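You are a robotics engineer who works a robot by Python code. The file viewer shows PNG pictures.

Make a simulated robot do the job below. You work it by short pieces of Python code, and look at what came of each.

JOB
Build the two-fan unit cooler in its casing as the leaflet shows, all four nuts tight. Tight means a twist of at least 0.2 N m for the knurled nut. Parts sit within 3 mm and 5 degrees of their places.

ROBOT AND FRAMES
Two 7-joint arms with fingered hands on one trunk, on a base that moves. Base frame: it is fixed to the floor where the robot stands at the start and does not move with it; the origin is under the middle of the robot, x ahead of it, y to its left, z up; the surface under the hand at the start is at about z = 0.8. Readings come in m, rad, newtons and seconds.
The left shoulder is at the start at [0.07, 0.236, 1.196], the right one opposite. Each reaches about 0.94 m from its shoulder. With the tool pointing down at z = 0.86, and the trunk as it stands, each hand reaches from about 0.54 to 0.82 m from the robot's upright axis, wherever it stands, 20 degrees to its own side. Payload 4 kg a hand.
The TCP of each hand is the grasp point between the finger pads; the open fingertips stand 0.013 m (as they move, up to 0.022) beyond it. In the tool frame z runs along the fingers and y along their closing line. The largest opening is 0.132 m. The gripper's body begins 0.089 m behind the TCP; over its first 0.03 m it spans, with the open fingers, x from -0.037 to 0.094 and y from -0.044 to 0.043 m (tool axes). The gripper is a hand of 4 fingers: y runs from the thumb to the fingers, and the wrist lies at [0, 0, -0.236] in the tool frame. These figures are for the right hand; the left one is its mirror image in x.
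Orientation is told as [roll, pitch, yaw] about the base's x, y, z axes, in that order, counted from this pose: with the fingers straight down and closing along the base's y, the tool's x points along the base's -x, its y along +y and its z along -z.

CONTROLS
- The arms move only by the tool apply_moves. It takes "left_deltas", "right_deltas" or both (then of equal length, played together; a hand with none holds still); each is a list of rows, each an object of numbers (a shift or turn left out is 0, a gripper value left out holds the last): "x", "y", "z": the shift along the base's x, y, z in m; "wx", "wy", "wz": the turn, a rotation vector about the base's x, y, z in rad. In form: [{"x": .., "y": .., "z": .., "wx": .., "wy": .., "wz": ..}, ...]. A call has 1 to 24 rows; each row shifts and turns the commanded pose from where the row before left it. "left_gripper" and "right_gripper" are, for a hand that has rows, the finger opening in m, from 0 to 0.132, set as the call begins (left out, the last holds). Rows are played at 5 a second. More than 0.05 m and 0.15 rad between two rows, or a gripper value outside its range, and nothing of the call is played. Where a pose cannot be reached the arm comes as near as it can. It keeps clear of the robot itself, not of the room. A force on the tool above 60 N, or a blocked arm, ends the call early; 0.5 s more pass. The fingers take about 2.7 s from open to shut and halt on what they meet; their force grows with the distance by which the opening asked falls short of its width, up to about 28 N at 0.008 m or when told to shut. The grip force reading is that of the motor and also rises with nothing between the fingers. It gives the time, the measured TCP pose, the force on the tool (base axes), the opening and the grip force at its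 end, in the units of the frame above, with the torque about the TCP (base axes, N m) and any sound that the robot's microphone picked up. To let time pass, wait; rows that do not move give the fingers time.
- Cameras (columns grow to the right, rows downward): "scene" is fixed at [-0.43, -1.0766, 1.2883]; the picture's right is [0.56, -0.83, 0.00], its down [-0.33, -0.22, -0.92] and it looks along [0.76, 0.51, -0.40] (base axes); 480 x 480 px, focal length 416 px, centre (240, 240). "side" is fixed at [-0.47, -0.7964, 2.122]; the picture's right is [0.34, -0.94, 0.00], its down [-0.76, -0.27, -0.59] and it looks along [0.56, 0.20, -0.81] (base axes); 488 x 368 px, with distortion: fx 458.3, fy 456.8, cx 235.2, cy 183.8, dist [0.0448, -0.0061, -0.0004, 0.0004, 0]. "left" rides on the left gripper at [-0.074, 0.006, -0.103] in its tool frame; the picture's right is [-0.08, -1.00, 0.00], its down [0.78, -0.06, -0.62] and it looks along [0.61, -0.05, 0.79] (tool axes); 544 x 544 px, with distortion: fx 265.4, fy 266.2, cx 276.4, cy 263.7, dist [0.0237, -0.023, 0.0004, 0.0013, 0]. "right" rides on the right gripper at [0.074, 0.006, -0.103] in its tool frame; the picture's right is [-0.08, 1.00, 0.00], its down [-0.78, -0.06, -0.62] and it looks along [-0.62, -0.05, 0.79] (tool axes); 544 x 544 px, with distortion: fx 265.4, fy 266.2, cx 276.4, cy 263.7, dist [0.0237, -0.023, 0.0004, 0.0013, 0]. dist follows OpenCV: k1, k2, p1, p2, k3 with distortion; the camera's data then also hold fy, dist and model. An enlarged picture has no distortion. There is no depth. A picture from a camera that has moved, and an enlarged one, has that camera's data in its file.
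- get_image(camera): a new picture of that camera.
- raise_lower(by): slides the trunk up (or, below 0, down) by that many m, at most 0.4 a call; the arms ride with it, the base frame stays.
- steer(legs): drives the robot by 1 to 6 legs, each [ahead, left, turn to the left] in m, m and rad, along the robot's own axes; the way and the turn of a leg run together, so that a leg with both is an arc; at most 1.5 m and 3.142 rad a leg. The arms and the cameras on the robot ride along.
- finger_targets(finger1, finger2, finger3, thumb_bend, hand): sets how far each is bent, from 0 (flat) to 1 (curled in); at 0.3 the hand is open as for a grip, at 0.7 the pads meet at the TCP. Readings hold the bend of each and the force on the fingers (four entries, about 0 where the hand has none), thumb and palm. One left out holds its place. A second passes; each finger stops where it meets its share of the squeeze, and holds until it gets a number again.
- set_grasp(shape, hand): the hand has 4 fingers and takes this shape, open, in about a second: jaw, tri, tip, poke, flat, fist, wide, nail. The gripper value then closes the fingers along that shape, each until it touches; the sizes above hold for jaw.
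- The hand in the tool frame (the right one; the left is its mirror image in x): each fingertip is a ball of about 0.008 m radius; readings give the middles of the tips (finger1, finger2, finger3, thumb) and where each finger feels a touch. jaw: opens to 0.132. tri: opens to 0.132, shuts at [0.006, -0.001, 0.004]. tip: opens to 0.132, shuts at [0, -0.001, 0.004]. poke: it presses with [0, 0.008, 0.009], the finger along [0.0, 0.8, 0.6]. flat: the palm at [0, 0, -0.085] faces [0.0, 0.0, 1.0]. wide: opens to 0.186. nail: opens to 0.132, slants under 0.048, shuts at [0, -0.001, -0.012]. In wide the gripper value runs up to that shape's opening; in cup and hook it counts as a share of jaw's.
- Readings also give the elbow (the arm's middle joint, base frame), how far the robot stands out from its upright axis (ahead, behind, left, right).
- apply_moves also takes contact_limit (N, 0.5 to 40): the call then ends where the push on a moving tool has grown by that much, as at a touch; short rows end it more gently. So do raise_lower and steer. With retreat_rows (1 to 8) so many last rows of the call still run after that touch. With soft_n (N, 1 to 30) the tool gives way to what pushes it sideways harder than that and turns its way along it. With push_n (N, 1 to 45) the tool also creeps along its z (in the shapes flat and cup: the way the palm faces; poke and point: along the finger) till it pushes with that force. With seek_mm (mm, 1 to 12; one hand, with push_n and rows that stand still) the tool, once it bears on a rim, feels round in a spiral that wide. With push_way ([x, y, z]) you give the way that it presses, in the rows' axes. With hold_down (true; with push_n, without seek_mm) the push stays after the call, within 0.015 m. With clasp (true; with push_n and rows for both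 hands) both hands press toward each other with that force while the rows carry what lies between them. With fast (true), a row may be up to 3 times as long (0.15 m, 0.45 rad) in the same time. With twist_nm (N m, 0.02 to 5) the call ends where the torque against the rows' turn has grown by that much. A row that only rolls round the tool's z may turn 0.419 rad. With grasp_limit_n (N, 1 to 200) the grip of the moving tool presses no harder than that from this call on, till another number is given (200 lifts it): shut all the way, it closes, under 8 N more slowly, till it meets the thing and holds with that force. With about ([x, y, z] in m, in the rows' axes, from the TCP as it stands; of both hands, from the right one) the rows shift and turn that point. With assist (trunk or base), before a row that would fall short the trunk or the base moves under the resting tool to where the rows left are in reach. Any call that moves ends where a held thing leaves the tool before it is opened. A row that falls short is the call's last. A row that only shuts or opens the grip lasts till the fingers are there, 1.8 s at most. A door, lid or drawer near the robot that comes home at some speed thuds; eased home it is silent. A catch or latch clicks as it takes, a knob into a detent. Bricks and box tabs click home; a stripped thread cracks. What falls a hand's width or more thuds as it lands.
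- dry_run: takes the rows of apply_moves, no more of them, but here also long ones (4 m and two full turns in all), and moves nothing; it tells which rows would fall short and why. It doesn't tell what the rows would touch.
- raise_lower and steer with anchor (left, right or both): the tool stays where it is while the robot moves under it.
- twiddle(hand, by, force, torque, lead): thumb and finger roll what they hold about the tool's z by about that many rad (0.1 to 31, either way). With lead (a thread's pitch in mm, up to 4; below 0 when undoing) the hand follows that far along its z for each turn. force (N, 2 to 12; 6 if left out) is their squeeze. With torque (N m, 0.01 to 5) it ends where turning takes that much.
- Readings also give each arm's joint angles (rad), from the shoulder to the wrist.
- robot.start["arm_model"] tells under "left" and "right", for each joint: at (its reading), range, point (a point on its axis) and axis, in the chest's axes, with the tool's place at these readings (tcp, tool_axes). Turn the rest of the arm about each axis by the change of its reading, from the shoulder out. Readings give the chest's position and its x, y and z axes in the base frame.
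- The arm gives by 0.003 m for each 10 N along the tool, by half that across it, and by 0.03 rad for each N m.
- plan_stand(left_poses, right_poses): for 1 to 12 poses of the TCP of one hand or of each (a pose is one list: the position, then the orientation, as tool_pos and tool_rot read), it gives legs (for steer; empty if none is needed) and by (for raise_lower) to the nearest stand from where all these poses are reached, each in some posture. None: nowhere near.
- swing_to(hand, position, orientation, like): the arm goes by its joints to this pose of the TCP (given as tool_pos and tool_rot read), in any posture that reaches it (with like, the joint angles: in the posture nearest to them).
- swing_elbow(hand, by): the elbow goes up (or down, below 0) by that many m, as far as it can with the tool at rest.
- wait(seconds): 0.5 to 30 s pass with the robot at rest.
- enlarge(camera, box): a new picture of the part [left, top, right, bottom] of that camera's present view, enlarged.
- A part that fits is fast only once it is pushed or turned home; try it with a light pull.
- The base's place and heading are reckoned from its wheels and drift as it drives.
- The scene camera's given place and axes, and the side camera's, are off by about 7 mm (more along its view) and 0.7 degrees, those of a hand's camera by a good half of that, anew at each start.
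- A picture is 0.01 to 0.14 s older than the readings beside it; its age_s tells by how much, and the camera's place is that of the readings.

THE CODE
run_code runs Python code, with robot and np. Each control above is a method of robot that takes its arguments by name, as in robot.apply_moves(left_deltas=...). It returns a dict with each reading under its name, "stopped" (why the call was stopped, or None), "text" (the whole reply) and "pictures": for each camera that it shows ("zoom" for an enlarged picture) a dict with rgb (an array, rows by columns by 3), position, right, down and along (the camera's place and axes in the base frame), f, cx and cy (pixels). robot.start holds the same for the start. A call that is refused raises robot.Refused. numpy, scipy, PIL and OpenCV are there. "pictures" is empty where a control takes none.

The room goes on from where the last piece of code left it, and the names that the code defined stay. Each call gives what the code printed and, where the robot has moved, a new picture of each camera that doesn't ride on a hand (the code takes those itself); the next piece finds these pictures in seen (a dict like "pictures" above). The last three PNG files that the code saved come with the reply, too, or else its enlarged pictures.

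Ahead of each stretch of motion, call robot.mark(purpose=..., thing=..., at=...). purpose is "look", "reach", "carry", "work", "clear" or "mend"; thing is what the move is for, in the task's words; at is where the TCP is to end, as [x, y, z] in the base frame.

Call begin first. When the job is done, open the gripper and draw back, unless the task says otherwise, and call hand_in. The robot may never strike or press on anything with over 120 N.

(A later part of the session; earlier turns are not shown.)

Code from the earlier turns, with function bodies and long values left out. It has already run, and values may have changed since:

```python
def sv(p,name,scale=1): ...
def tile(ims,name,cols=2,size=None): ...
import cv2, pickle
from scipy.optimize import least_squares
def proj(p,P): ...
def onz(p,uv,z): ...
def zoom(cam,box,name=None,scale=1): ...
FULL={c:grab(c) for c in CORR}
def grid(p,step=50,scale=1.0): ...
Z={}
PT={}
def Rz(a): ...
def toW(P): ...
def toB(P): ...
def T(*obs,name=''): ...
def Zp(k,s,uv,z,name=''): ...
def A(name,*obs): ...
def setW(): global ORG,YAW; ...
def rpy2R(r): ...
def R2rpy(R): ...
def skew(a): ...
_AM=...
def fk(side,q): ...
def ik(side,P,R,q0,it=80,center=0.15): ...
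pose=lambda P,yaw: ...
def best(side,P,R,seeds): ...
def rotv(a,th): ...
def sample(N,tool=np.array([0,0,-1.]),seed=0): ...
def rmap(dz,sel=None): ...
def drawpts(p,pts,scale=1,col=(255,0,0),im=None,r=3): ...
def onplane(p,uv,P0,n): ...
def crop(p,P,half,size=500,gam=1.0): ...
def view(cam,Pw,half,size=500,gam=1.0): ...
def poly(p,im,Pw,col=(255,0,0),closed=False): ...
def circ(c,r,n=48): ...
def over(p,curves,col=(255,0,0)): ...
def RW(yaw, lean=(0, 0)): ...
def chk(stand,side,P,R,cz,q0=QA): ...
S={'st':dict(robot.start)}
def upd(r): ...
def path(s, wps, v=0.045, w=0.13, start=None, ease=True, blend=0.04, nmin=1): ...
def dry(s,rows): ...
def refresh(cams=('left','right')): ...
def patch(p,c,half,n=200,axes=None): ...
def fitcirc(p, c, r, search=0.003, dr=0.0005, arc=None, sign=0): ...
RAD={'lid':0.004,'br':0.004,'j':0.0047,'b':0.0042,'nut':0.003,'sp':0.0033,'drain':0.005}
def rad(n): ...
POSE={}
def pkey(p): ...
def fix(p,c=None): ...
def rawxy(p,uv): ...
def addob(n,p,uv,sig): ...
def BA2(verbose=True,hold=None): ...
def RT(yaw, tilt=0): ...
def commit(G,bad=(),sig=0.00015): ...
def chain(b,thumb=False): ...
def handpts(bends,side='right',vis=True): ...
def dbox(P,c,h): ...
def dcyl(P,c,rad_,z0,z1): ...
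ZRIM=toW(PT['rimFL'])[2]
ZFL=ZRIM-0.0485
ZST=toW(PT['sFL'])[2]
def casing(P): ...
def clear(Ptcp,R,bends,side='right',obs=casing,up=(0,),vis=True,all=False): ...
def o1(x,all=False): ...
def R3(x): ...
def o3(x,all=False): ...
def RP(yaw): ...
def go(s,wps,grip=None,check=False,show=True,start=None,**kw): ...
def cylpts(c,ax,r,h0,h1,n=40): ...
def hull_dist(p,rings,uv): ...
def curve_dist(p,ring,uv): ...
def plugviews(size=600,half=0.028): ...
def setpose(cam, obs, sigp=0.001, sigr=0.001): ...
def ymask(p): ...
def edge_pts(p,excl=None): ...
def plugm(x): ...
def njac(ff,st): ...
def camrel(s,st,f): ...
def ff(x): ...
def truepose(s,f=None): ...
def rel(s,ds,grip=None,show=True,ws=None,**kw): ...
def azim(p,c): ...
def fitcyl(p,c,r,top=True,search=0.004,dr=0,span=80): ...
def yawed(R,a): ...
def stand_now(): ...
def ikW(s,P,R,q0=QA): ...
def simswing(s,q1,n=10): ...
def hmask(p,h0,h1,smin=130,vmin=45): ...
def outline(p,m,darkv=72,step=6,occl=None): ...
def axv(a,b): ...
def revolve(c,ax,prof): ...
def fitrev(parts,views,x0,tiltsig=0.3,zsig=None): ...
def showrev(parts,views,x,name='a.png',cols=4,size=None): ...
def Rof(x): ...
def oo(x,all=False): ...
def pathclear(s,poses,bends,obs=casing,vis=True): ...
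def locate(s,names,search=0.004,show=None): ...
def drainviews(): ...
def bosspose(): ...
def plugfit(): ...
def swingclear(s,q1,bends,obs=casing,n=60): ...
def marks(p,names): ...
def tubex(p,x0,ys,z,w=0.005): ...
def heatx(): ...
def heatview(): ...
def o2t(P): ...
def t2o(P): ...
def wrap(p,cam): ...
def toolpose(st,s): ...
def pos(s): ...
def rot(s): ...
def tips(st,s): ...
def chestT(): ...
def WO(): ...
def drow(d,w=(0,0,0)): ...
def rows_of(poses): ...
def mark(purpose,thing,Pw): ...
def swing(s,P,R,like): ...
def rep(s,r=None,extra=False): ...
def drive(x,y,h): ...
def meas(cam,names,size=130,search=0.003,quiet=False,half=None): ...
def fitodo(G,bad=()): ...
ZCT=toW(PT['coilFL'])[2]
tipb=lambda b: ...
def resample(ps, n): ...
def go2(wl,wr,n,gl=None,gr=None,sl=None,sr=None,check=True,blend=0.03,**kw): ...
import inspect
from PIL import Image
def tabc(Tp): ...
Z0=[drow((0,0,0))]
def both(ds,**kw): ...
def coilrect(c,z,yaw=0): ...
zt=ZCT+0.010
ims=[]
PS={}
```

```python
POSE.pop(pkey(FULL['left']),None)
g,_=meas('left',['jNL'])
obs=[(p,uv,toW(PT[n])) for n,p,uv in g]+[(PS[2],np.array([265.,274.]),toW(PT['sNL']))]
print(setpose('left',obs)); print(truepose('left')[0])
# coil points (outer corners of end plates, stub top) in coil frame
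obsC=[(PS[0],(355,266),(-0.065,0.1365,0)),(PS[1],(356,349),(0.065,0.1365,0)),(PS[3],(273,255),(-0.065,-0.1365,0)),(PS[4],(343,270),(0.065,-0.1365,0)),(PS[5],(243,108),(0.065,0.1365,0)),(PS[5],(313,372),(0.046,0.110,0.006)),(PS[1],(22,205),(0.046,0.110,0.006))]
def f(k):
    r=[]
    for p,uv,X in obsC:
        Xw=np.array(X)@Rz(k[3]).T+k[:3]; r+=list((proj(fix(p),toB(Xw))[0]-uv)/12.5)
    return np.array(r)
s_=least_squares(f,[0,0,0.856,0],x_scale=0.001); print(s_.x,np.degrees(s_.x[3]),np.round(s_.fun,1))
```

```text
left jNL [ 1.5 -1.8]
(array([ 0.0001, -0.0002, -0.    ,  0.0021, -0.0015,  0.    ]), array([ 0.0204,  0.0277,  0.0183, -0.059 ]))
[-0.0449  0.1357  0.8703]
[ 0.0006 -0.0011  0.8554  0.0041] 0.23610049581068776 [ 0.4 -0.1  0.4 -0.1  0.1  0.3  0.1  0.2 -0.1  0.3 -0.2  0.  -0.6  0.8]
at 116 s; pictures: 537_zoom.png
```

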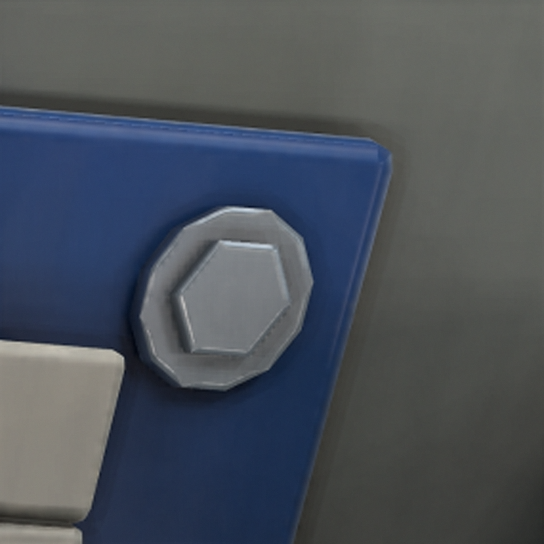

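```python
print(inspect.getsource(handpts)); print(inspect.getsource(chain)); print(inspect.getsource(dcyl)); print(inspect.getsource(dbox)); print(RAD)
for k in ['cap','sp1','sp2','sp3','sp4','m1','m2','fan1','fan2','nut1','nut2','nut3','nut4','g1','ringL','ringR','brNR','brFL','lidNR','lidFL']: print(k,toW(PT[k]))
import os; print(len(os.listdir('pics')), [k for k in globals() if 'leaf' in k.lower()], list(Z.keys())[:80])
```

```text
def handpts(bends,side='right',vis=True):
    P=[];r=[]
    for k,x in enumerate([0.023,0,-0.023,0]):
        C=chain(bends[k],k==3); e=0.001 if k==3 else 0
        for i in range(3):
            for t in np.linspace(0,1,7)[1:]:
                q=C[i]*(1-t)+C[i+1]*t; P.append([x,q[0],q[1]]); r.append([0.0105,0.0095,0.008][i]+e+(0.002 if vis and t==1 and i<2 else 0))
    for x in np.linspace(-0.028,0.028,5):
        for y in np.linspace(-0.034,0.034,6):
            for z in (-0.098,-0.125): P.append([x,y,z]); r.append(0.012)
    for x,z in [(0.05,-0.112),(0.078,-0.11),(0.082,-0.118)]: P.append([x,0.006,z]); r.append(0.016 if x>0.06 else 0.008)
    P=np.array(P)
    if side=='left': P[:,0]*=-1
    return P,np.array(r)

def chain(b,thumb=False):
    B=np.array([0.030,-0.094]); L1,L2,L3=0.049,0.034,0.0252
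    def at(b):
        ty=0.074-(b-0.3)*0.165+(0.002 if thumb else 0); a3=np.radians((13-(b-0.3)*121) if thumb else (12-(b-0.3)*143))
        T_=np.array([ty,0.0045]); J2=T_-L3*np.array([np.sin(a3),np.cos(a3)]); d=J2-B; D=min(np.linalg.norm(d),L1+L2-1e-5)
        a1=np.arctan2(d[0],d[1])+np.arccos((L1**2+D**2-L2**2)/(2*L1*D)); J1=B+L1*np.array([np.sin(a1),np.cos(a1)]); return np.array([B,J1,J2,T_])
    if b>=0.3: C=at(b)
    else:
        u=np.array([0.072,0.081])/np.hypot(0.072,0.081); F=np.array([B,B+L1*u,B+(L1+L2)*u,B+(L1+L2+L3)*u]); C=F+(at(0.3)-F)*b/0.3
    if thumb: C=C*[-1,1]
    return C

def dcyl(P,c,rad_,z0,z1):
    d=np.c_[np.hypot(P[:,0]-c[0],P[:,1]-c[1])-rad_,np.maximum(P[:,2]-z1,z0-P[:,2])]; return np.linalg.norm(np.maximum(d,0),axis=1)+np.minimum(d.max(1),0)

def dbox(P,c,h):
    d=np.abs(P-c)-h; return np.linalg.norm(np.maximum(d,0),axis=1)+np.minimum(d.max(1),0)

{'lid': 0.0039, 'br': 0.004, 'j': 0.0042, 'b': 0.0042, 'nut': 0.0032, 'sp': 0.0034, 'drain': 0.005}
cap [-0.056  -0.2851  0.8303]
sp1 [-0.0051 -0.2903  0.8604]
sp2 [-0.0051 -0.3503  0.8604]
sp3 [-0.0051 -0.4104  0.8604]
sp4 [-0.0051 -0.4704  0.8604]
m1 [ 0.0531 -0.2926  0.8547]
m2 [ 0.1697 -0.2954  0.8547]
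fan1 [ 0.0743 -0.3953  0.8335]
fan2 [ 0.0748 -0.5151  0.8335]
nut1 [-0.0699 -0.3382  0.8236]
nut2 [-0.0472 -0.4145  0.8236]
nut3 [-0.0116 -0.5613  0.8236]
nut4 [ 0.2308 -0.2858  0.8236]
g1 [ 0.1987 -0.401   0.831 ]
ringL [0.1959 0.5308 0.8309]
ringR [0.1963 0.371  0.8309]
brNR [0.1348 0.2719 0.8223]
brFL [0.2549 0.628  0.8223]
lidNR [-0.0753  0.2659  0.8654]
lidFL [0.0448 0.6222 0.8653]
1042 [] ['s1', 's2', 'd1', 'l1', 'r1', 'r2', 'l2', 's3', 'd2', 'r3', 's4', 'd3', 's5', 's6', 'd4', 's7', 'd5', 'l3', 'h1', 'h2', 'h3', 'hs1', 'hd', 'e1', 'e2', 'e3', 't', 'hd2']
at 116 s; pictures: none, as the robot has not moved
```

```python
a=zoom('side',[138,28,228,118]); 
print(a['rgb'].shape)
import glob
fs=sorted(glob.glob('pics/*.png'),key=lambda f:int(os.path.basename(f).split('_')[0]) if os.path.basename(f).split('_')[0].isdigit() else 0)
th=[]
for f_ in fs[:48]:
    im=Image.open(f_).convert('RGB').resize((160,160)); im=np.array(im); cv2.putText(im,os.path.basename(f_)[:-4],(2,14),0,0.5,(255,0,0),1); th.append(im)
tile(th,'b.png',8); sv(a,'a.png',2)
```

```text
(372, 488, 3)
at 116 s; pictures: b.png, a.png
```

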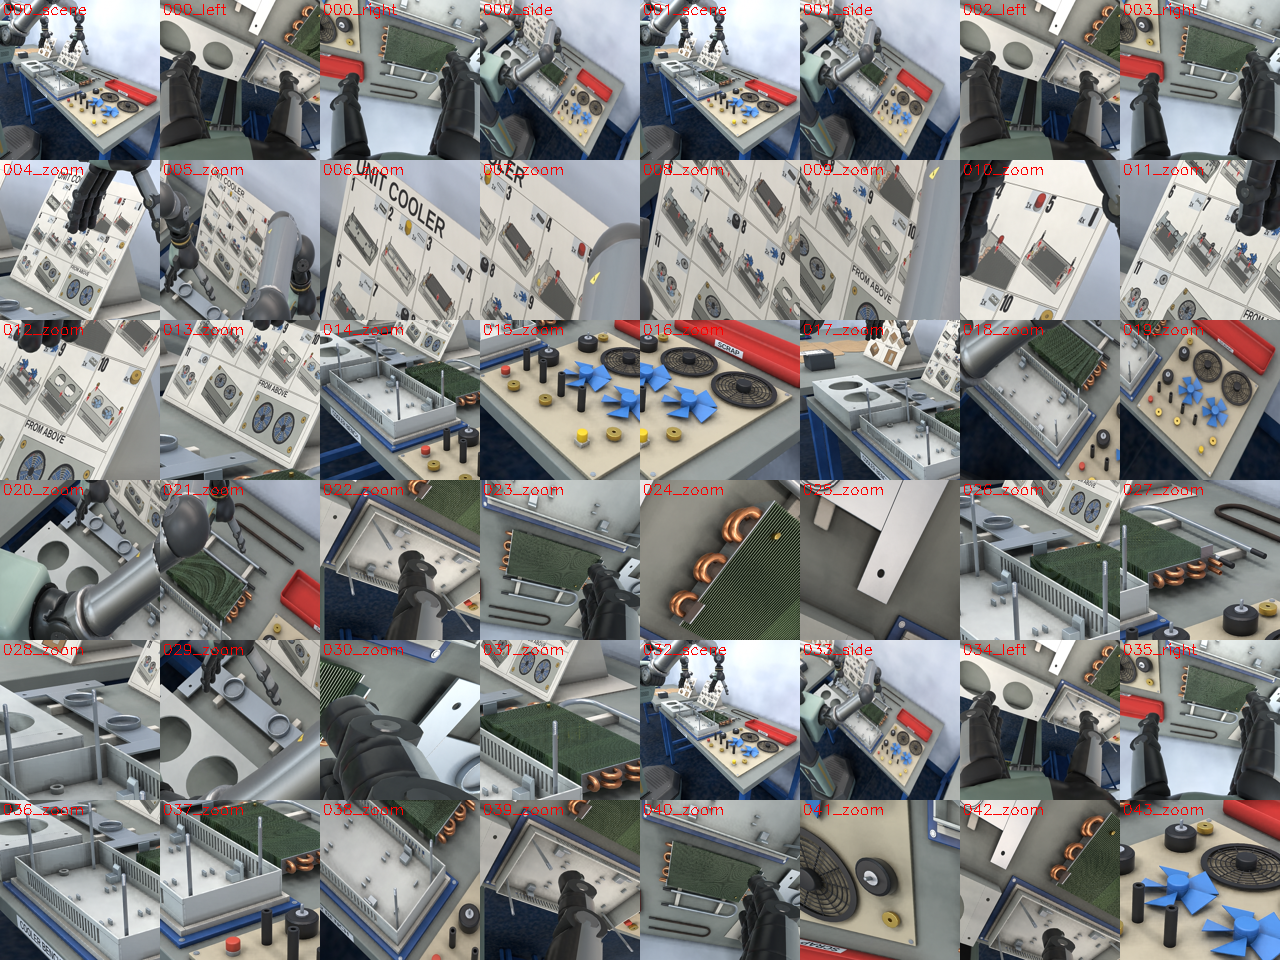

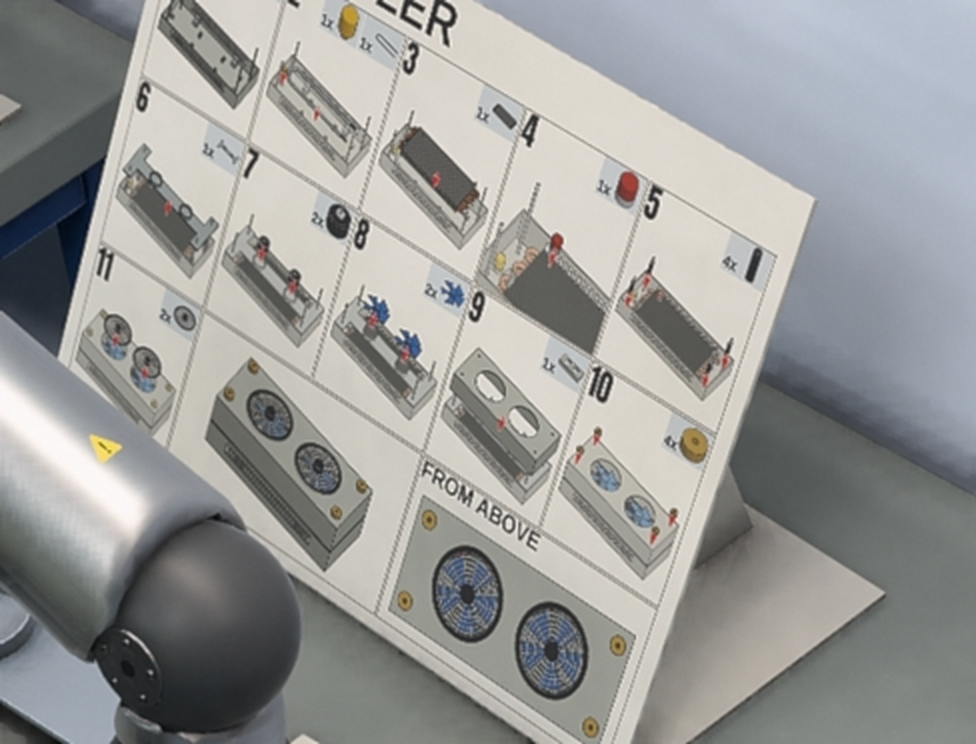

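```python
ZB=0.811; ZCT2=0.8554
OBS={}
def addc(n,c,r,z0,z1): OBS[n]=('c',np.array(c[:2],float),r,z0,z1)
def addb(n,c,h): OBS[n]=('b',np.array(c,float),np.array(h,float))
addc('cap',toW(PT['cap']),0.0095,ZB,0.831)
for i in range(1,5): addc('sp%d'%i,toW(PT['sp%d'%i]),0.007,ZB,0.861); addc('nut%d'%i,toW(PT['nut%d'%i]),0.012,ZB,0.825)
for i in (1,2):
    addc('m%d'%i,toW(PT['m%d'%i]),0.022,ZB,0.838); addc('m%ds'%i,toW(PT['m%d'%i]),0.003,ZB,0.855); addc('fan%d'%i,toW(PT['fan%d'%i]),0.05,ZB,0.835)
addc('g1',(0.1987,-0.401),0.064,ZB,0.82); addc('g1k',(0.1987,-0.401),0.014,ZB,0.832); addc('g2',(0.1987,-0.54),0.064,ZB,0.82); addc('g2k',(0.1987,-0.54),0.014,ZB,0.832)
addb('board',(0.08,-0.44,0.806),(0.2,0.2,0.005))
addb('coil',(0,-0.001,0.8404),(0.065,0.1365,0.015)); addb('bends',(0,0,0.838),(0.06,0.165,0.012))
addb('tabL',(-0.046,0.135,0.864),(0.012,0.001,0.010)); addb('tabR',(0.046,-0.137,0.864),(0.012,0.001,0.010))
addb('lid',(-0.015,0.444,0.834),(0.084,0.2,0.032))
def world(skip=()):
    def f(P):
        d=casing(P)
        for n,o in OBS.items():
            if n in skip: continue
            d[n]=dcyl(P,o[1],o[2],o[3],o[4]) if o[0]=='c' else dbox(P,o[1],o[2])
        return {k:v for k,v in d.items() if k not in skip}
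    return f
bof=lambda w:0.3+(0.066-w/2)/0.165
def clr(P,R,wopen,wshut,skip=(),side='right',up=(0,0.02,0.04),shape='tip',n=3):
    al={}
    for bs in ([[0,bof(wopen),0,bof(wopen)],[0.27,bof(wshut),0.27,bof(wshut)]] if shape=='tip' else [[bof(wopen)]*4,[bof(wshut)]*4]):
        for k,v in clear(np.array(P),R,bs,side=side,obs=world(skip),up=up,all=True).items(): al[k]=min(al.get(k,999),v)
    return sorted(al.items(),key=lambda kv:kv[1])[:n]
stand,cz=stand_now(); print(stand,cz)
capP=toW(PT['cap']); stubP=np.array([0.0461,0.1091,0.8614])
q0=np.array(S['st']['right_joint angles'])
for yaw in (0,20,30,40,50,60,75,90,120):
    R_=RT(yaw,0); a=np.array([capP[0],capP[1],0.829]); b=np.array([stubP[0],stubP[1],ZCT2+0.018])
    qa=chk(stand,'right',a,R_,1.44,q0); qb=chk(stand,'right',b,R_,1.44,q0)
    print(yaw,clr(a,R_,0.033,0.019,('cap','board')),'|',clr(b,R_,0.028,0.019,('coil','bends')),np.round(qa[0],1),np.round(qa[1],3),np.round(qb[0],1),np.round(qb[1],3))
```

```text
(np.float64(-0.40399648168880326), np.float64(0.08360493975607955), np.float64(0.7322942447948056)) 1.3472999999999997
0 [('wallR', np.float64(-11.5)), ('wallN', np.float64(-9.5)), ('floor', np.float64(0.3))] | [('studFL', np.float64(-5.3)), ('wallL', np.float64(5.1)), ('wallF', np.float64(5.8))] [ 0.6  1.1 -1.4  1.7 -0.9 -0.4  0.4] 0.0 [ 1.2  0.1 -1.8  1.3 -1.2 -0.3  1.2] 0.0
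20 [('wallR', np.float64(-11.8)), ('studNR', np.float64(-1.1)), ('floor', np.float64(0.3))] | [('studFL', np.float64(-1.6)), ('wallL', np.float64(2.5)), ('floor', 9)] [ 0.7  1.1 -1.4  1.7 -0.9 -0.4  0.1] 0.0 [ 1.2  0.1 -1.8  1.3 -1.2 -0.3  0.9] 0.0
30 [('wallR', np.float64(-11.6)), ('wallN', np.float64(-9.2)), ('floor', np.float64(0.3))] | [('wallL', np.float64(4.1)), ('studFL', np.float64(8.0)), ('floor', 9)] [ 0.7  1.1 -1.4  1.7 -0.9 -0.4 -0.1] 0.0 [ 1.2  0.1 -1.8  1.3 -1.2 -0.3  0.7] 0.0
40 [('wallR', np.float64(-1.0)), ('wallN', np.float64(-1.0)), ('floor', np.float64(0.3))] | [('wallL', np.float64(7.9)), ('floor', 9), ('wallR', 9)] [ 0.7  1.1 -1.4  1.7 -0.9 -0.4 -0.3] 0.0 [ 1.2  0.1 -1.8  1.3 -1.2 -0.3  0.5] 0.0
50 [('floor', np.float64(0.3)), ('wallL', 9), ('wallR', 9)] | [('tabL', np.float64(0.1)), ('wallF', np.float64(8.3)), ('floor', 9)] [ 0.7  1.1 -1.4  1.7 -0.9 -0.4 -0.4] 0.0 [ 1.2  0.1 -1.8  1.3 -1.2 -0.3  0.3] 0.0
60 [('floor', np.float64(0.3)), ('sp1', np.float64(3.9)), ('wallL', 9)] | [('tabL', np.float64(-1.2)), ('wallF', np.float64(6.0)), ('floor', 9)] [ 0.7  1.1 -1.4  1.7 -0.9 -0.4 -0.6] 0.0 [ 1.2  0.1 -1.8  1.3 -1.2 -0.3  0.2] 0.0
75 [('sp1', np.float64(-6.1)), ('floor', np.float64(0.3)), ('wallL', 9)] | [('wallF', np.float64(3.8)), ('floor', 9), ('wallL', 9)] [ 0.7  1.1 -1.4  1.7 -0.9 -0.4 -0.9] 0.0 [ 1.2  0.1 -1.8  1.3 -1.2 -0.3 -0.1] 0.0
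90 [('sp1', np.float64(-7.6)), ('floor', np.float64(0.3)), ('wallL', 9)] | [('tabL', np.float64(-4.2)), ('wallF', np.float64(3.1)), ('floor', 9)] [ 0.7  1.1 -1.5  1.7 -0.9 -0.4 -1.1] 0.0 [ 1.2  0.1 -1.8  1.3 -1.2 -0.3 -0.4] 0.0
120 [('floor', np.float64(0.3)), ('wallL', 9), ('wallR', 9)] | [('wallF', np.float64(6.0)), ('floor', 9), ('wallL', 9)] [ 0.7  1.1 -1.5  1.7 -0.9 -0.4 -1.7] 0.0 [ 1.2  0.1 -1.8  1.3 -1.2 -0.3 -0.9] 0.0
at 116 s; pictures: none, as the robot has not moved
```

```python
src=inspect.getsource(clear).replace('al.get(k,9)','al.get(k,999)'); exec(src)
def casing(P):
    zc=(ZRIM+ZFL)/2; hz=(ZRIM-ZFL)/2
    d={'floor':dbox(P,[0,0,ZFL-0.005],[0.09,0.206,0.005])}
    for s_,n in((1,'L'),(-1,'R')): d['wall'+n]=dbox(P,[0,s_*0.1985,zc],[0.084,0.0015,hz])
    for s_,n in((1,'F'),(-1,'N')):
        d['wall'+n]=dbox(P,[s_*0.0825,0,zc],[0.0015,0.2,hz])
        for t_,m in((1,'L'),(-1,'R')): d['stud'+n+m]=dcyl(P,[s_*0.06,t_*0.178],0.003,ZFL,ZST)
    return d
print(np.round(_AM['right']['rg'],2).tolist())
tg=[('sp4',(-0.005,-0.47,0.858),60),('sp1',(-0.005,-0.29,0.858),60),('NRhi',(-0.06,-0.178,1.0),45),('NLhi',(-0.06,0.178,1.0),45),('FLhi',(0.06,0.178,1.0),45),('FLlo',(0.06,0.178,0.875),45),('FRhi',(0.06,-0.178,1.0),45),('m1',(0.053,-0.293,0.83),30),('m2',(0.17,-0.295,0.83),30),('fan2',(0.075,-0.515,0.83),30),('ringL',(0,0.08,0.93),30),('nut3',(-0.012,-0.561,0.822),30),('nut4',(0.23,-0.286,0.822),30),('g1',(0.199,-0.40,0.828),30)]
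for n,P,yaw in tg:
    o=[]
    for cz_ in (1.36,1.40,1.44):
        q,e,mg,_=chk(stand,'right',P,RT(yaw,0),cz_,q0); o.append('e%.3f m%.2f q4 %.2f q6 %.2f q7 %.1f'%(e,mg,q[3],q[5],q[6]))
    print('%-6s'%n,' | '.join(o))
```

```text
[[-1.15, 2.97], [-0.4, 2.57], [-2.57, 2.57], [0.03, 2.51], [-1.47, 1.47], [-2.01, 2.01], [-3.0, 3.0]]
Traceback (most recent call last):
  File "code111", line 15, in <module>
    q,e,mg,_=chk(stand,'right',P,RT(yaw,0),cz_,q0); o.append('e%.3f m%.2f q4 %.2f q6 %.2f q7 %.1f'%(e,mg,q[3],q[5],q[6]))
                                                             ~~~~~~~~~~~~~~~~~~~~~~~~~~~~~~~~~~~~~^~~~~~~~~~~~~~~~~~~~~~
TypeError: only length-1 arrays can be converted to Python scalars
at 116 s; pictures: none, as the robot has not moved
```

```python
for n,P,yaw in tg:
    o=[]
    for cz_ in (1.36,1.40,1.44):
        q,e,mg,_=chk(stand,'right',P,RT(yaw,0),cz_,q0); o.append('e%.3f m%.2f %s'%(np.max(e),np.min(mg),np.round(q,1).tolist()))
    print('%-6s'%n,' | '.join(o))
```

```text
sp4    e0.000 m0.40 [1.0, 1.4, -1.5, 1.5, -1.1, -0.1, -0.9] | e0.000 m0.48 [0.9, 1.3, -1.5, 1.4, -1.0, -0.1, -1.0] | e0.000 m0.55 [0.8, 1.2, -1.4, 1.3, -0.9, -0.1, -1.0]
sp1    e0.000 m0.32 [1.1, 1.2, -1.6, 1.9, -1.1, -0.3, -0.4] | e0.000 m0.39 [1.0, 1.2, -1.5, 1.8, -1.1, -0.3, -0.5] | e0.000 m0.47 [0.8, 1.1, -1.5, 1.7, -1.0, -0.4, -0.6]
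NRhi   e0.000 m0.10 [1.8, 1.1, -2.0, 2.4, -1.3, -0.1, 0.5] | e0.000 m0.17 [1.6, 1.1, -1.9, 2.3, -1.3, -0.2, 0.5] | e0.000 m0.20 [1.4, 1.1, -1.9, 2.3, -1.3, -0.3, 0.4]
NLhi   e0.000 m0.28 [1.8, -0.1, -1.9, 1.9, -1.1, 0.1, 1.2] | e0.000 m0.28 [1.7, -0.1, -2.0, 1.8, -1.2, 0.0, 1.2] | e0.000 m0.28 [1.6, -0.1, -2.0, 1.8, -1.2, -0.1, 1.1]
FLhi   e0.000 m0.30 [1.8, -0.1, -2.0, 1.5, -1.2, 0.2, 0.8] | e0.000 m0.29 [1.6, -0.1, -2.0, 1.5, -1.2, 0.1, 0.8] | e0.000 m0.27 [1.5, -0.1, -1.9, 1.4, -1.2, 0.0, 0.7]
FLlo   e0.000 m0.25 [1.4, -0.1, -1.9, 1.3, -1.2, -0.1, 0.6] | e0.000 m0.24 [1.3, -0.1, -1.9, 1.1, -1.2, -0.2, 0.5] | e0.000 m0.24 [1.1, -0.1, -1.7, 1.0, -1.2, -0.3, 0.3]
FRhi   e0.000 m0.19 [1.8, 0.9, -2.0, 2.0, -1.3, 0.0, 0.3] | e0.000 m0.22 [1.6, 0.9, -1.9, 1.9, -1.3, -0.1, 0.3] | e0.000 m0.24 [1.5, 0.9, -1.9, 1.9, -1.2, -0.2, 0.2]
m1     e0.000 m0.35 [1.1, 1.1, -1.6, 1.6, -1.1, -0.2, -0.0] | e0.000 m0.41 [1.0, 1.0, -1.6, 1.5, -1.1, -0.3, -0.1] | e0.000 m0.47 [0.9, 0.9, -1.5, 1.4, -1.0, -0.3, -0.2]
m2     e0.000 m0.33 [1.2, 0.8, -1.7, 1.1, -1.1, -0.1, -0.2] | e0.000 m0.37 [1.1, 0.7, -1.6, 0.9, -1.1, -0.1, -0.3] | e0.000 m0.42 [1.0, 0.6, -1.6, 0.8, -1.0, -0.1, -0.4]
fan2   e0.000 m0.38 [1.1, 1.1, -1.6, 0.9, -1.1, 0.1, -0.6] | e0.000 m0.44 [1.0, 1.0, -1.5, 0.8, -1.0, 0.1, -0.7] | e0.000 m0.50 [0.9, 0.9, -1.6, 0.6, -1.0, 0.2, -0.8]
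ringL  e0.000 m0.31 [1.6, 0.2, -2.0, 1.9, -1.2, -0.1, 1.2] | e0.000 m0.30 [1.5, 0.2, -2.0, 1.8, -1.2, -0.2, 1.1] | e0.000 m0.29 [1.3, 0.2, -2.0, 1.7, -1.2, -0.3, 1.0]
nut3   e0.000 m0.48 [0.9, 1.3, -1.5, 1.1, -1.0, 0.1, -0.7] | e0.000 m0.54 [0.8, 1.2, -1.4, 1.0, -0.9, 0.1, -0.7] | e0.000 m0.60 [0.7, 1.1, -1.4, 0.8, -0.9, 0.1, -0.8]
nut4   e0.000 m0.32 [1.2, 0.5, -1.7, 0.6, -1.1, 0.1, -0.4] | e0.000 m0.34 [1.2, 0.3, -2.1, 0.4, -1.0, 0.4, -0.3] | e0.000 m0.02 [1.1, 0.2, -2.5, 0.3, -0.6, 0.7, 0.2]
g1     e0.000 m0.34 [1.2, 0.6, -1.8, 0.5, -1.1, 0.2, -0.6] | e0.000 m0.33 [1.2, 0.5, -2.1, 0.4, -0.9, 0.5, -0.4] | e0.000 m0.00 [1.1, 0.4, -2.6, 0.3, -0.5, 0.8, 0.1]
at 116 s; pictures: none, as the robot has not moved
```

```python
both([(-0.0002,0.0005,-0.0004),(-0.0002,0.0005,-0.0006),(0,0,-0.0005)])
```

```text
left t=117.2 [-0.043   0.1332  0.8697] yaw -179.8 lean (14.8,0.1) F [ 1.  -2.8  2.1] T [-0.06  0.01  0.  ] open 0.0004 grip 21.8 | stop: -
   q [1.5, 0.24, -2.06, 1.78, -1.1, 0.09, 1.51] cz 1.3482 ff [0.0, 21.1, 0.2, 0.1, 18.4, 0.1] tips(mm) [[-23.6, 87.6, 0.7], [-0.4, 5.8, 3.9], [22.4, 79.3, 2.8], [0.1, -8.2, 2.9]]
   touch [None, [-0.9, 1.5, 3.9], None, [0.1, -1.0, 2.7]]
right t=117.2 [ 0.0447 -0.1373  0.8703] yaw -0.0 lean (-15.2,0.2) F [-0.3  1.3  2.3] T [0.06 0.02 0.04] open 0.0 grip 22.0 | stop: -
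   q [1.39, 0.87, -1.96, 2.07, -1.02, -0.6, 1.1] cz 1.3482 ff [0.3, 21.3, 0.0, 0.0, 20.6, 0.0] tips(mm) [[23.2, 76.5, 4.1], [0.7, 4.0, 4.6], [-23.6, 88.5, -1.0], [-0.2, -8.7, 1.6]]
   touch [[24.4, 77.0, 10.9], [0.0, -0.1, 4.2], None, [-0.2, -3.0, 2.2]]
at 117 s; pictures: scene, side
```

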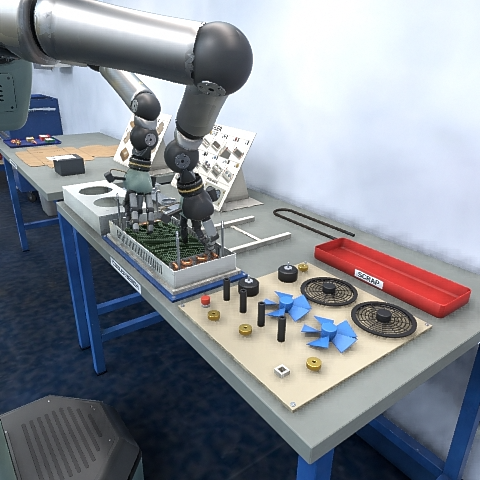

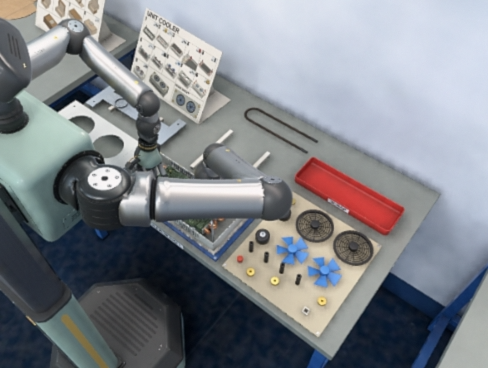

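```python
mark('clear','coil',np.array([0.044,-0.137,0.966]))
upd(robot.apply_moves(left_deltas=Z0,right_deltas=Z0,left_gripper=0.013,right_gripper=0.013)); rep('left',extra=True); rep('right',extra=True)
assert max(S['st']['left_finger forces']+S['st']['right_finger forces'])<1.5
upd(robot.raise_lower(by=0.095)); rep('left',extra=True); rep('right',extra=True)
refresh()
tile([FULL['left']['rgb'],FULL['right']['rgb'],view('scene',np.array([0,0,0.87]),0.2,544)['rgb'],view('scene',capP-[0,0,0.008],0.025,544)['rgb']],'all.png',2)
```

```text
left t=119.5 [-0.0428  0.133   0.87  ] yaw -179.8 lean (14.8,-0.0) F [-0.5  0.2  0.1] T [-0.01  0.01 -0.01] open 0.0134 grip 0.0 | stop: -
   q [1.51, 0.24, -2.06, 1.78, -1.11, 0.09, 1.51] cz 1.3481 ff [0.0, 0.0, 0.1, 0.0, 0.0, 0.0] tips(mm) [[-23.2, 99.9, -10.6], [-0.4, 13.4, 4.8], [23.1, 101.5, -11.0], [0.2, -15.3, 2.8]]
   meanF [-0.1 -0.3  0.1]right t=119.5 [ 0.0433 -0.1365  0.8718] yaw -0.0 lean (-15.1,0.3) F [ 0.5 -0.6  0.1] T [-0.   -0.05  0.  ] open 0.0141 grip 0.1 | stop: -
   q [1.39, 0.87, -1.96, 2.08, -1.03, -0.6, 1.11] cz 1.3481 ff [0.0, 0.0, 0.0, 0.0, 0.0, 0.1] tips(mm) [[22.8, 98.0, -8.5], [-0.7, 14.7, 5.5], [-23.1, 100.4, -9.0], [0.5, -16.2, 3.7]]
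   meanF [ 0.3  0.1 -0. ]left t=121.2 [-0.0445  0.1339  0.9638] yaw -179.8 lean (15.0,-0.0) F [ 0.6 -1.1 -0.1] T [0.   0.   0.01] open 0.0135 grip 0.2 | stop: -
   q [1.5, 0.24, -2.06, 1.78, -1.1, 0.09, 1.51] cz 1.443 ff [0.1, 0.0, 0.0, 0.1, 0.0, 0.0] tips(mm) [[-24.1, 101.8, -12.7], [-0.4, 13.4, 4.8], [23.0, 103.0, -11.8], [0.2, -15.3, 2.8]]
right t=121.2 [ 0.0439 -0.1368  0.9649] yaw -0.0 lean (-15.1,0.3) F [ 0.5 -0.  -0.5] T [-0.02  0.02  0.03] open 0.0136 grip 0.2 | stop: -
   q [1.38, 0.87, -1.96, 2.07, -1.03, -0.6, 1.1] cz 1.443 ff [0.0, 0.0, 0.0, 0.0, 0.1, 0.0] tips(mm) [[23.3, 103.1, -11.6], [-0.7, 14.7, 5.5], [-22.8, 100.3, -10.2], [-0.4, -15.8, 3.6]]
at 121 s; pictures: scene, side, all.png
```

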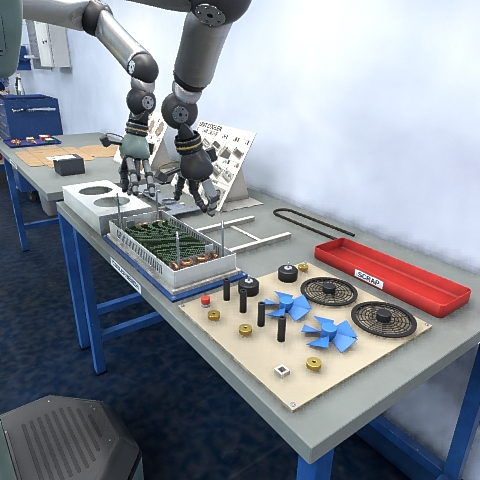

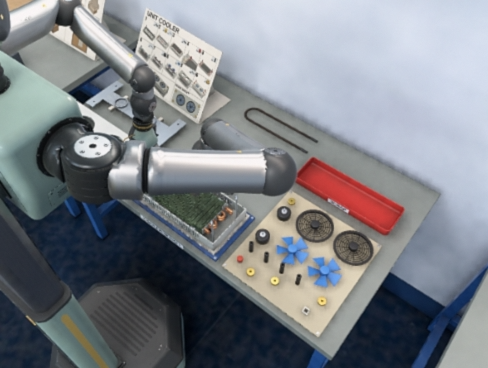

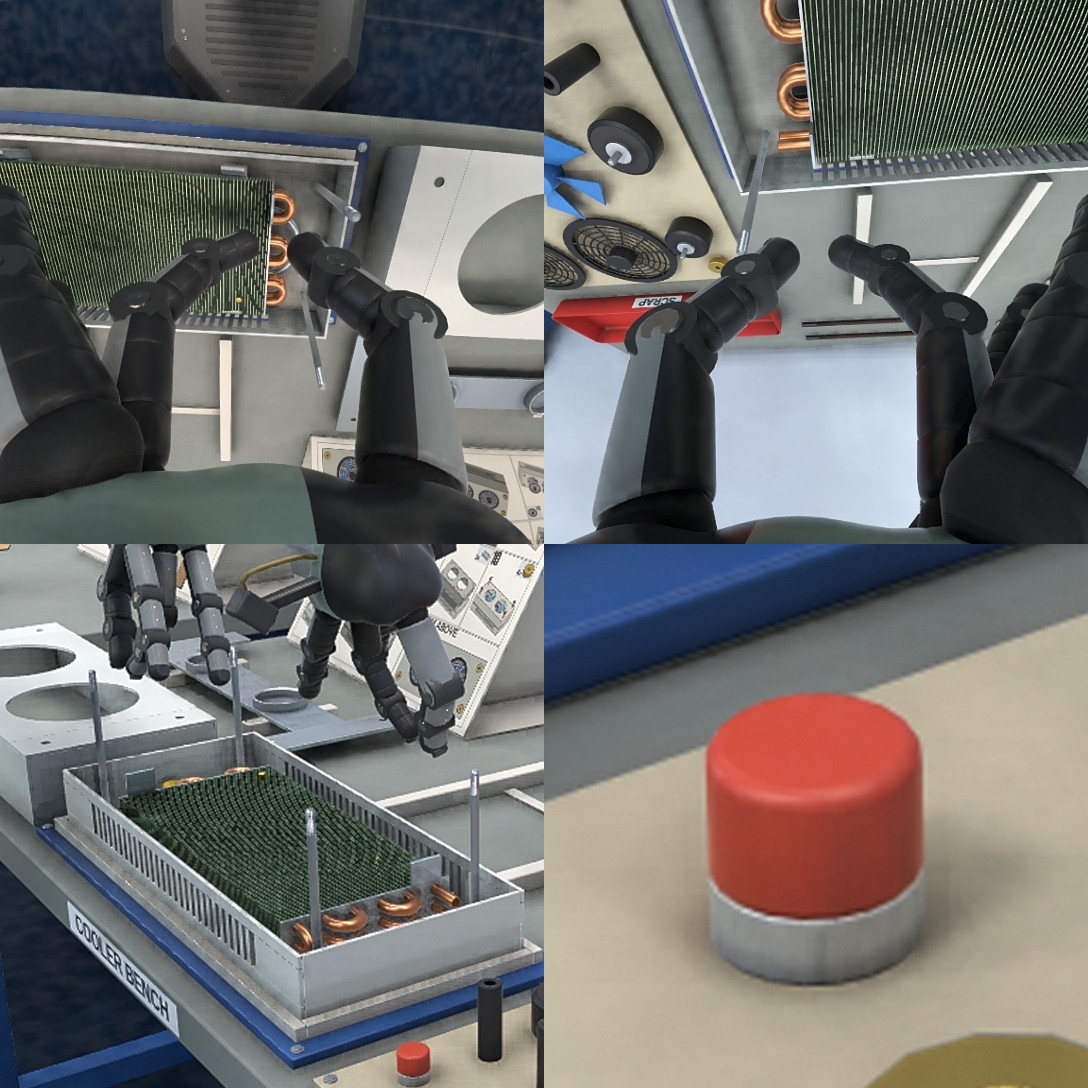

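```python
g,ims=meas('left',['jNL','lidNR','lidFR' ][:2],search=0.004)
pA=view('left',toW(PT['sNL']),0.012,400); pB=view('left',toW(PT['sFL']),0.012,400)
ob=[(p,uv,toW(PT[n])) for n,p,uv in g]
for p,n in ((pA,'sNL'),(pB,'sFL')):
    cc,rr,sc=fitcirc(p,toW(PT[n]),0.002,0.004,dr=0.0002); ob.append((p,proj(fix(p),toB(cc))[0],toW(PT[n]))); ims.append(cv2.resize(over(p,[circ(cc,rr)]),(130,130))); print(n,cc-toW(PT[n]),rr)
print(setpose('left',ob)); tile(ims,'l1.png',4)
PS={};ims=[]
for k,(s,c,h) in enumerate([('left',stubP-[0,0,0.003],0.012),('scene',stubP-[0,0,0.003],0.012),('scene',capP-[0,0,0.009],0.018),('side',capP-[0,0,0.009],0.018)]):
    p=view(s,c,h,500); PS[k]=p
    cv=[circ(stubP,0.003),circ(stubP-[0,0,0.006],0.003)] if k<2 else [circ(np.r_[capP[:2],z],0.0098) for z in (0.811,0.817,0.831)]
    ims.append(over(p,cv))
tile(ims,'c.png',2)
```

```text
left jNL [ 1.7 -2.4]; lidNR [ 1.8 -2.7]
sNL [ 0.0013 -0.0025  0.    ] 0.0022
sFL [-0.0021 -0.0043  0.    ] 0.0018249999999999996
(array([ 0.0016, -0.0001,  0.0045,  0.002 , -0.0003, -0.0033]), array([ 0.1565,  0.0138, -0.5037, -0.1024, -0.2012, -0.2415,  0.9731,  0.3844]))
at 121 s; pictures: l1.png, c.png
```

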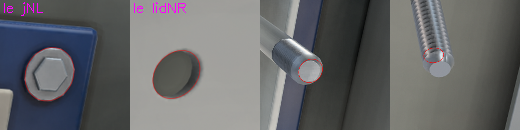

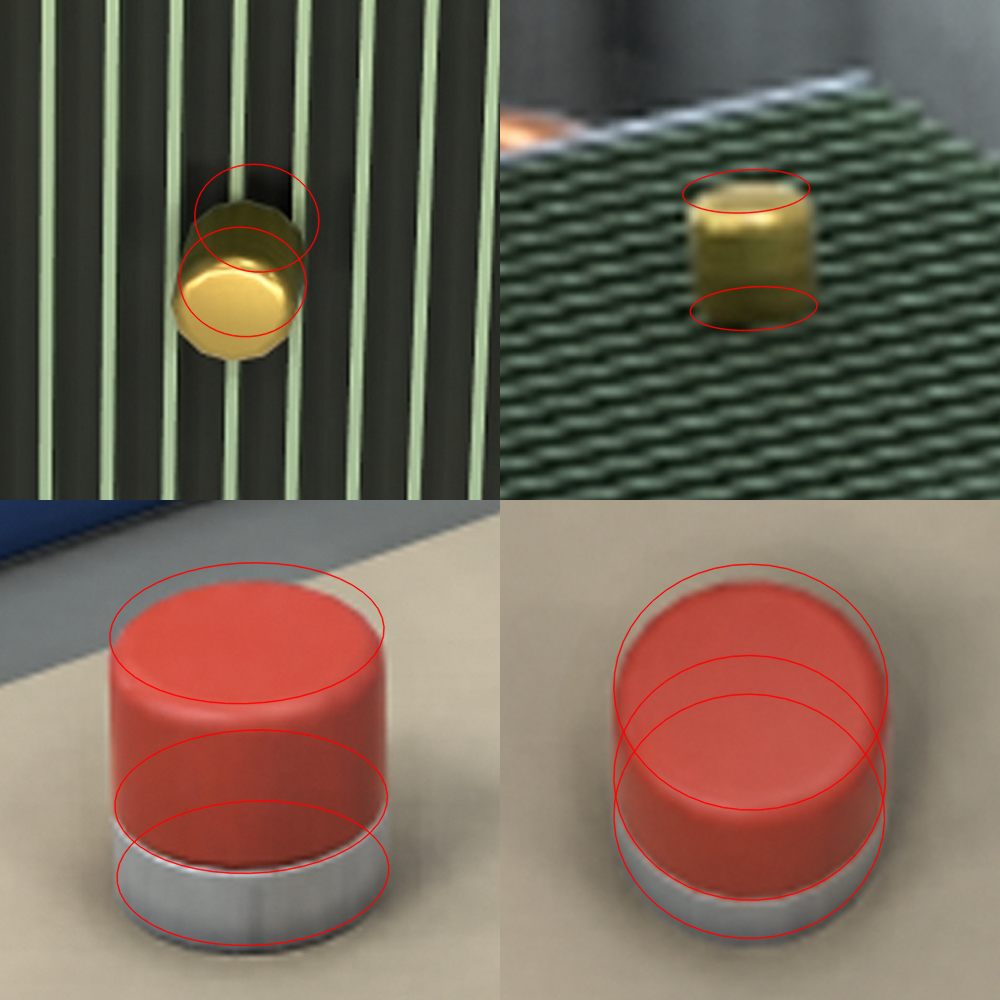

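```python
ob[3]=(pB,np.array([154.,212.]),toW(PT['sFL'])); print(setpose('left',ob)); print(truepose('left')[0],pos('left'))
Xs=T((PS[0],1,(233,304)),(PS[1],1,(250,198)),name='stub top')
print(toW(onz(fix(PS[0]),(233,304),0.8610)))
ims=[]
for k in (0,1): ims.append(over(PS[k],[circ(Xs,0.0022),circ(Xs-[0,0,0.0008],0.003),circ(Xs-[0,0,0.006],0.003)]))
zt=ZCT2
for c in [(-0.065,0.13,zt),(0.063,0.13,zt)]:
    p=view('left',np.array(c),0.02,500); ims.append(over(p,[coilrect((0,0),zt)]))
tile(ims,'c.png',2)
```

```text
(array([-0.0007, -0.0007,  0.0009,  0.0023, -0.0009, -0.0009]), array([-0.0735,  0.0058,  0.0891, -0.1241, -0.0415,  0.1431,  0.0686, -0.0425]))
[-0.045   0.1366  0.9638] [-0.0445  0.1339  0.9638]
stub top [0.046  0.1092 0.8608] [0.3 0.3]
[0.0456 0.1093 0.861 ]
at 121 s; pictures: c.png
```

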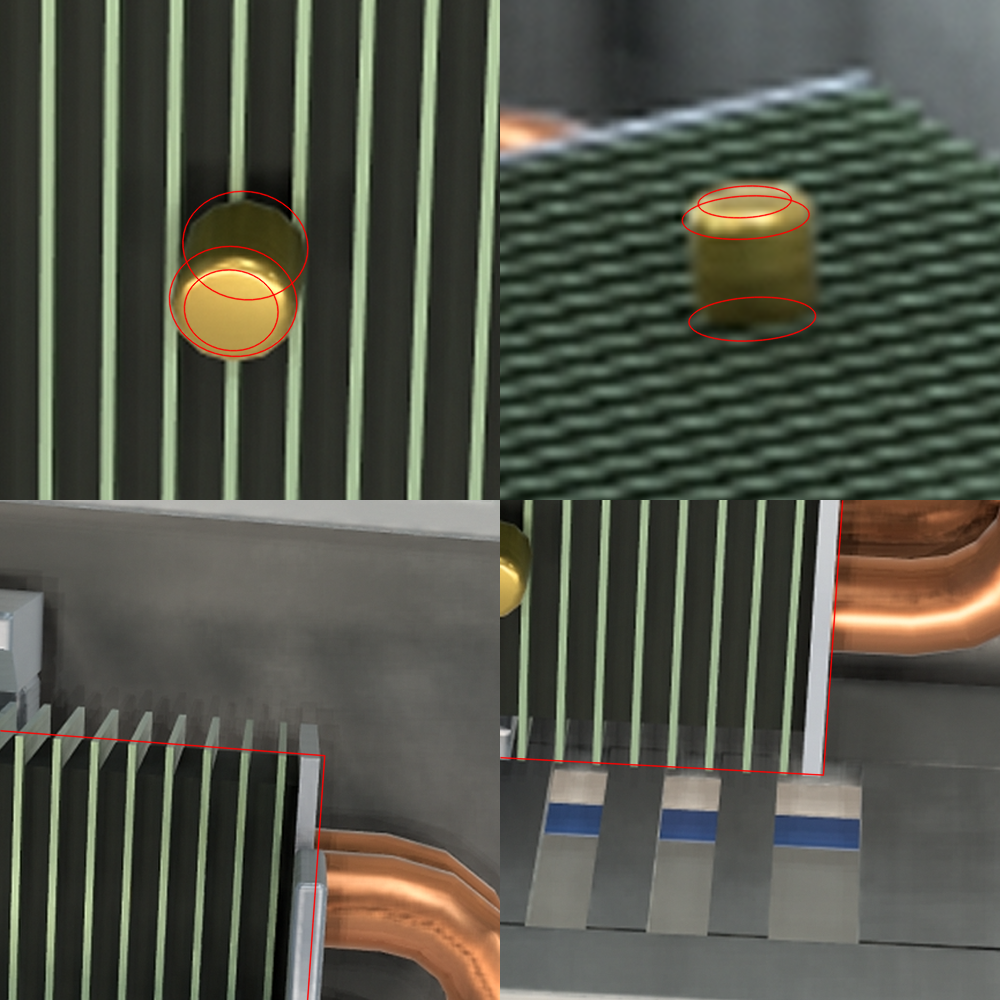

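```python
stubP=np.array([0.0458,0.1092,0.8608]); ZCT2=0.8556
GC=np.array([0,-0.001,0.0045])
def tcp(Pc,R): return np.array(Pc,float)-R@GC
Rcap=RT(52,0); capG=tcp([capP[0],capP[1],0.8245],Rcap)
wr=[(np.array([0.03,-0.16,0.985]),RT(10,10)),(np.array([-0.045,-0.275,0.965]),Rcap),(capG+[0,0,0.045],Rcap)]
wl=[(np.array([-0.03,0.16,0.99]),RT(172,12)),(np.array([0.17,0.45,0.985]),RT(90,0))]
pr_=resample(path('right',wr,v=0.004,w=0.0125,ease=False,blend=0.03),16); pl_=resample(path('left',wl,v=0.004,w=0.0125,ease=False,blend=0.03),16)
print(pathclear('right',pr_,tipb(0.62),obs=world()),pathclear('left',pl_,tipb(0.66),obs=world()))
print(robot.dry_run(left_deltas=rows_of(pl_),right_deltas=rows_of(pr_))['text'][:400])
print(clr(capG,Rcap,0.034,0.02,('cap','board')))
print(ikW('left',[0.17,0.45,0.985],RT(90,0),S['st']['left_joint angles'])[:2])
# leaflet stand
p=fix(FULL['left']); print(toW(onz(p,(311,438),0.801)))
ps=fix(FULL['side']); 
```

```text
(0.0153, 'studFR', 71, array([ 0.0429, -0.1384,  0.9663])) (0.0217, 'studNL', 71, array([-0.0428,  0.1369,  0.9669]))
every row is in reach
left fingertips at the last pose, as now bent (base frame): [[0.534, 0.087, 0.998], [0.609, 0.036, 0.981], [0.517, 0.044, 0.998], [0.637, 0.026, 0.983]]
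right fingertips at the last pose, as now bent (base frame): [[0.088, -0.509, 0.887], [0.155, -0.572, 0.87], [0.128, -0.487, 0.885], [0.171, -0.597, 0.87]]
[('sp1', np.float64(8.9)), ('floor', np.float64(13.6)), ('wallR', np.float64(15.6))]
(array([ 1.4369,  0.7662, -1.834 ,  1.2597, -1.2061,  0.0147, -1.0747]), np.float64(3.9018274461465107e-16))
[0.327  0.2231 0.801 ]
at 121 s; pictures: scene, side
```

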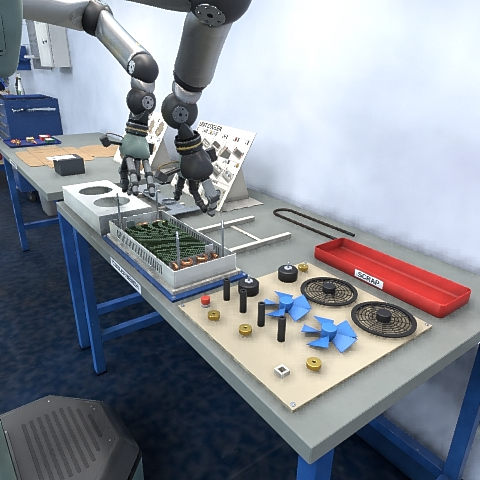

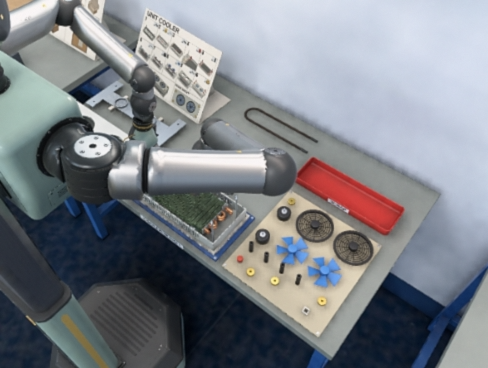

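```python
refresh(('scene','side'))
pa=zoom('scene',[160,110,270,220]); pb=zoom('side',[130,15,250,135])
tile([grid(pa) if False else pa['rgb'],pb['rgb']],'a.png',2); print(pa['rgb'].shape,pb['rgb'].shape)
```

```text
(480, 480, 3) (372, 488, 3)
at 121 s; pictures: a.png
```

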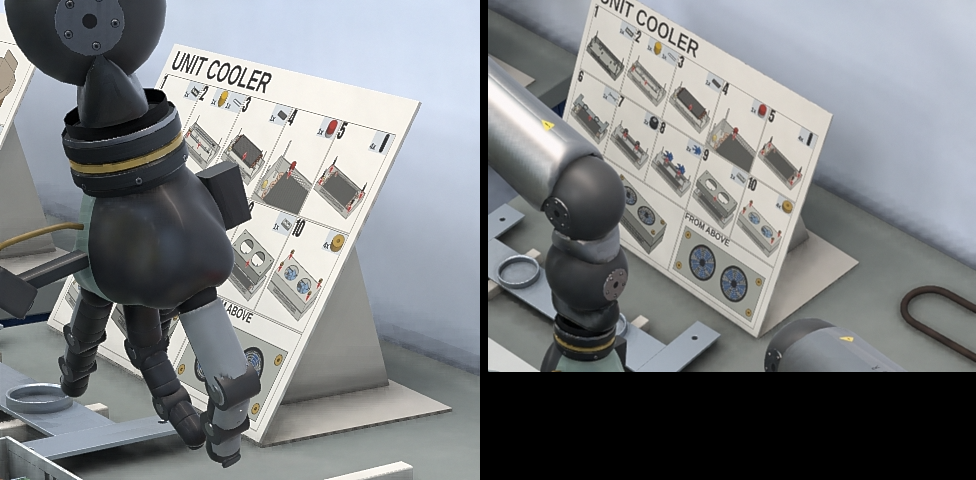

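```python
mark('reach','red cap (thermostat)',capG)
upd(robot.apply_moves(left_deltas=rows_of(pl_),right_deltas=rows_of(pr_),right_gripper=0.034)); rep('left'); rep('right',extra=True)
refresh()
tile([FULL['left']['rgb'],FULL['right']['rgb']],'all.png',2)
```

```text
left t=125.7 [0.1718 0.4496 0.9853] yaw 90.0 lean (0.3,0.3) F [-0.6  0.1  0.4] T [-0.01  0.01  0.  ] open 0.0135 grip 0.1 | stop: -
right t=125.7 [-0.056  -0.2851  0.8757] yaw 52.0 lean (0.0,-0.2) F [ 0.1 -0.1  0.7] T [ 0.03 -0.02  0.  ] open 0.0337 grip 0.1 | stop: -
   q [1.29, 1.17, -2.14, 1.91, -0.8, -0.35, -0.27] cz 1.4408 ff [0.0, 0.0, 0.1, 0.1, 0.0, 0.1] tips(mm) [[23.3, 103.1, -11.6], [0.4, 24.7, 4.9], [-22.8, 100.3, -10.2], [0.1, -26.8, 4.4]]
at 126 s; pictures: scene, side, all.png
```

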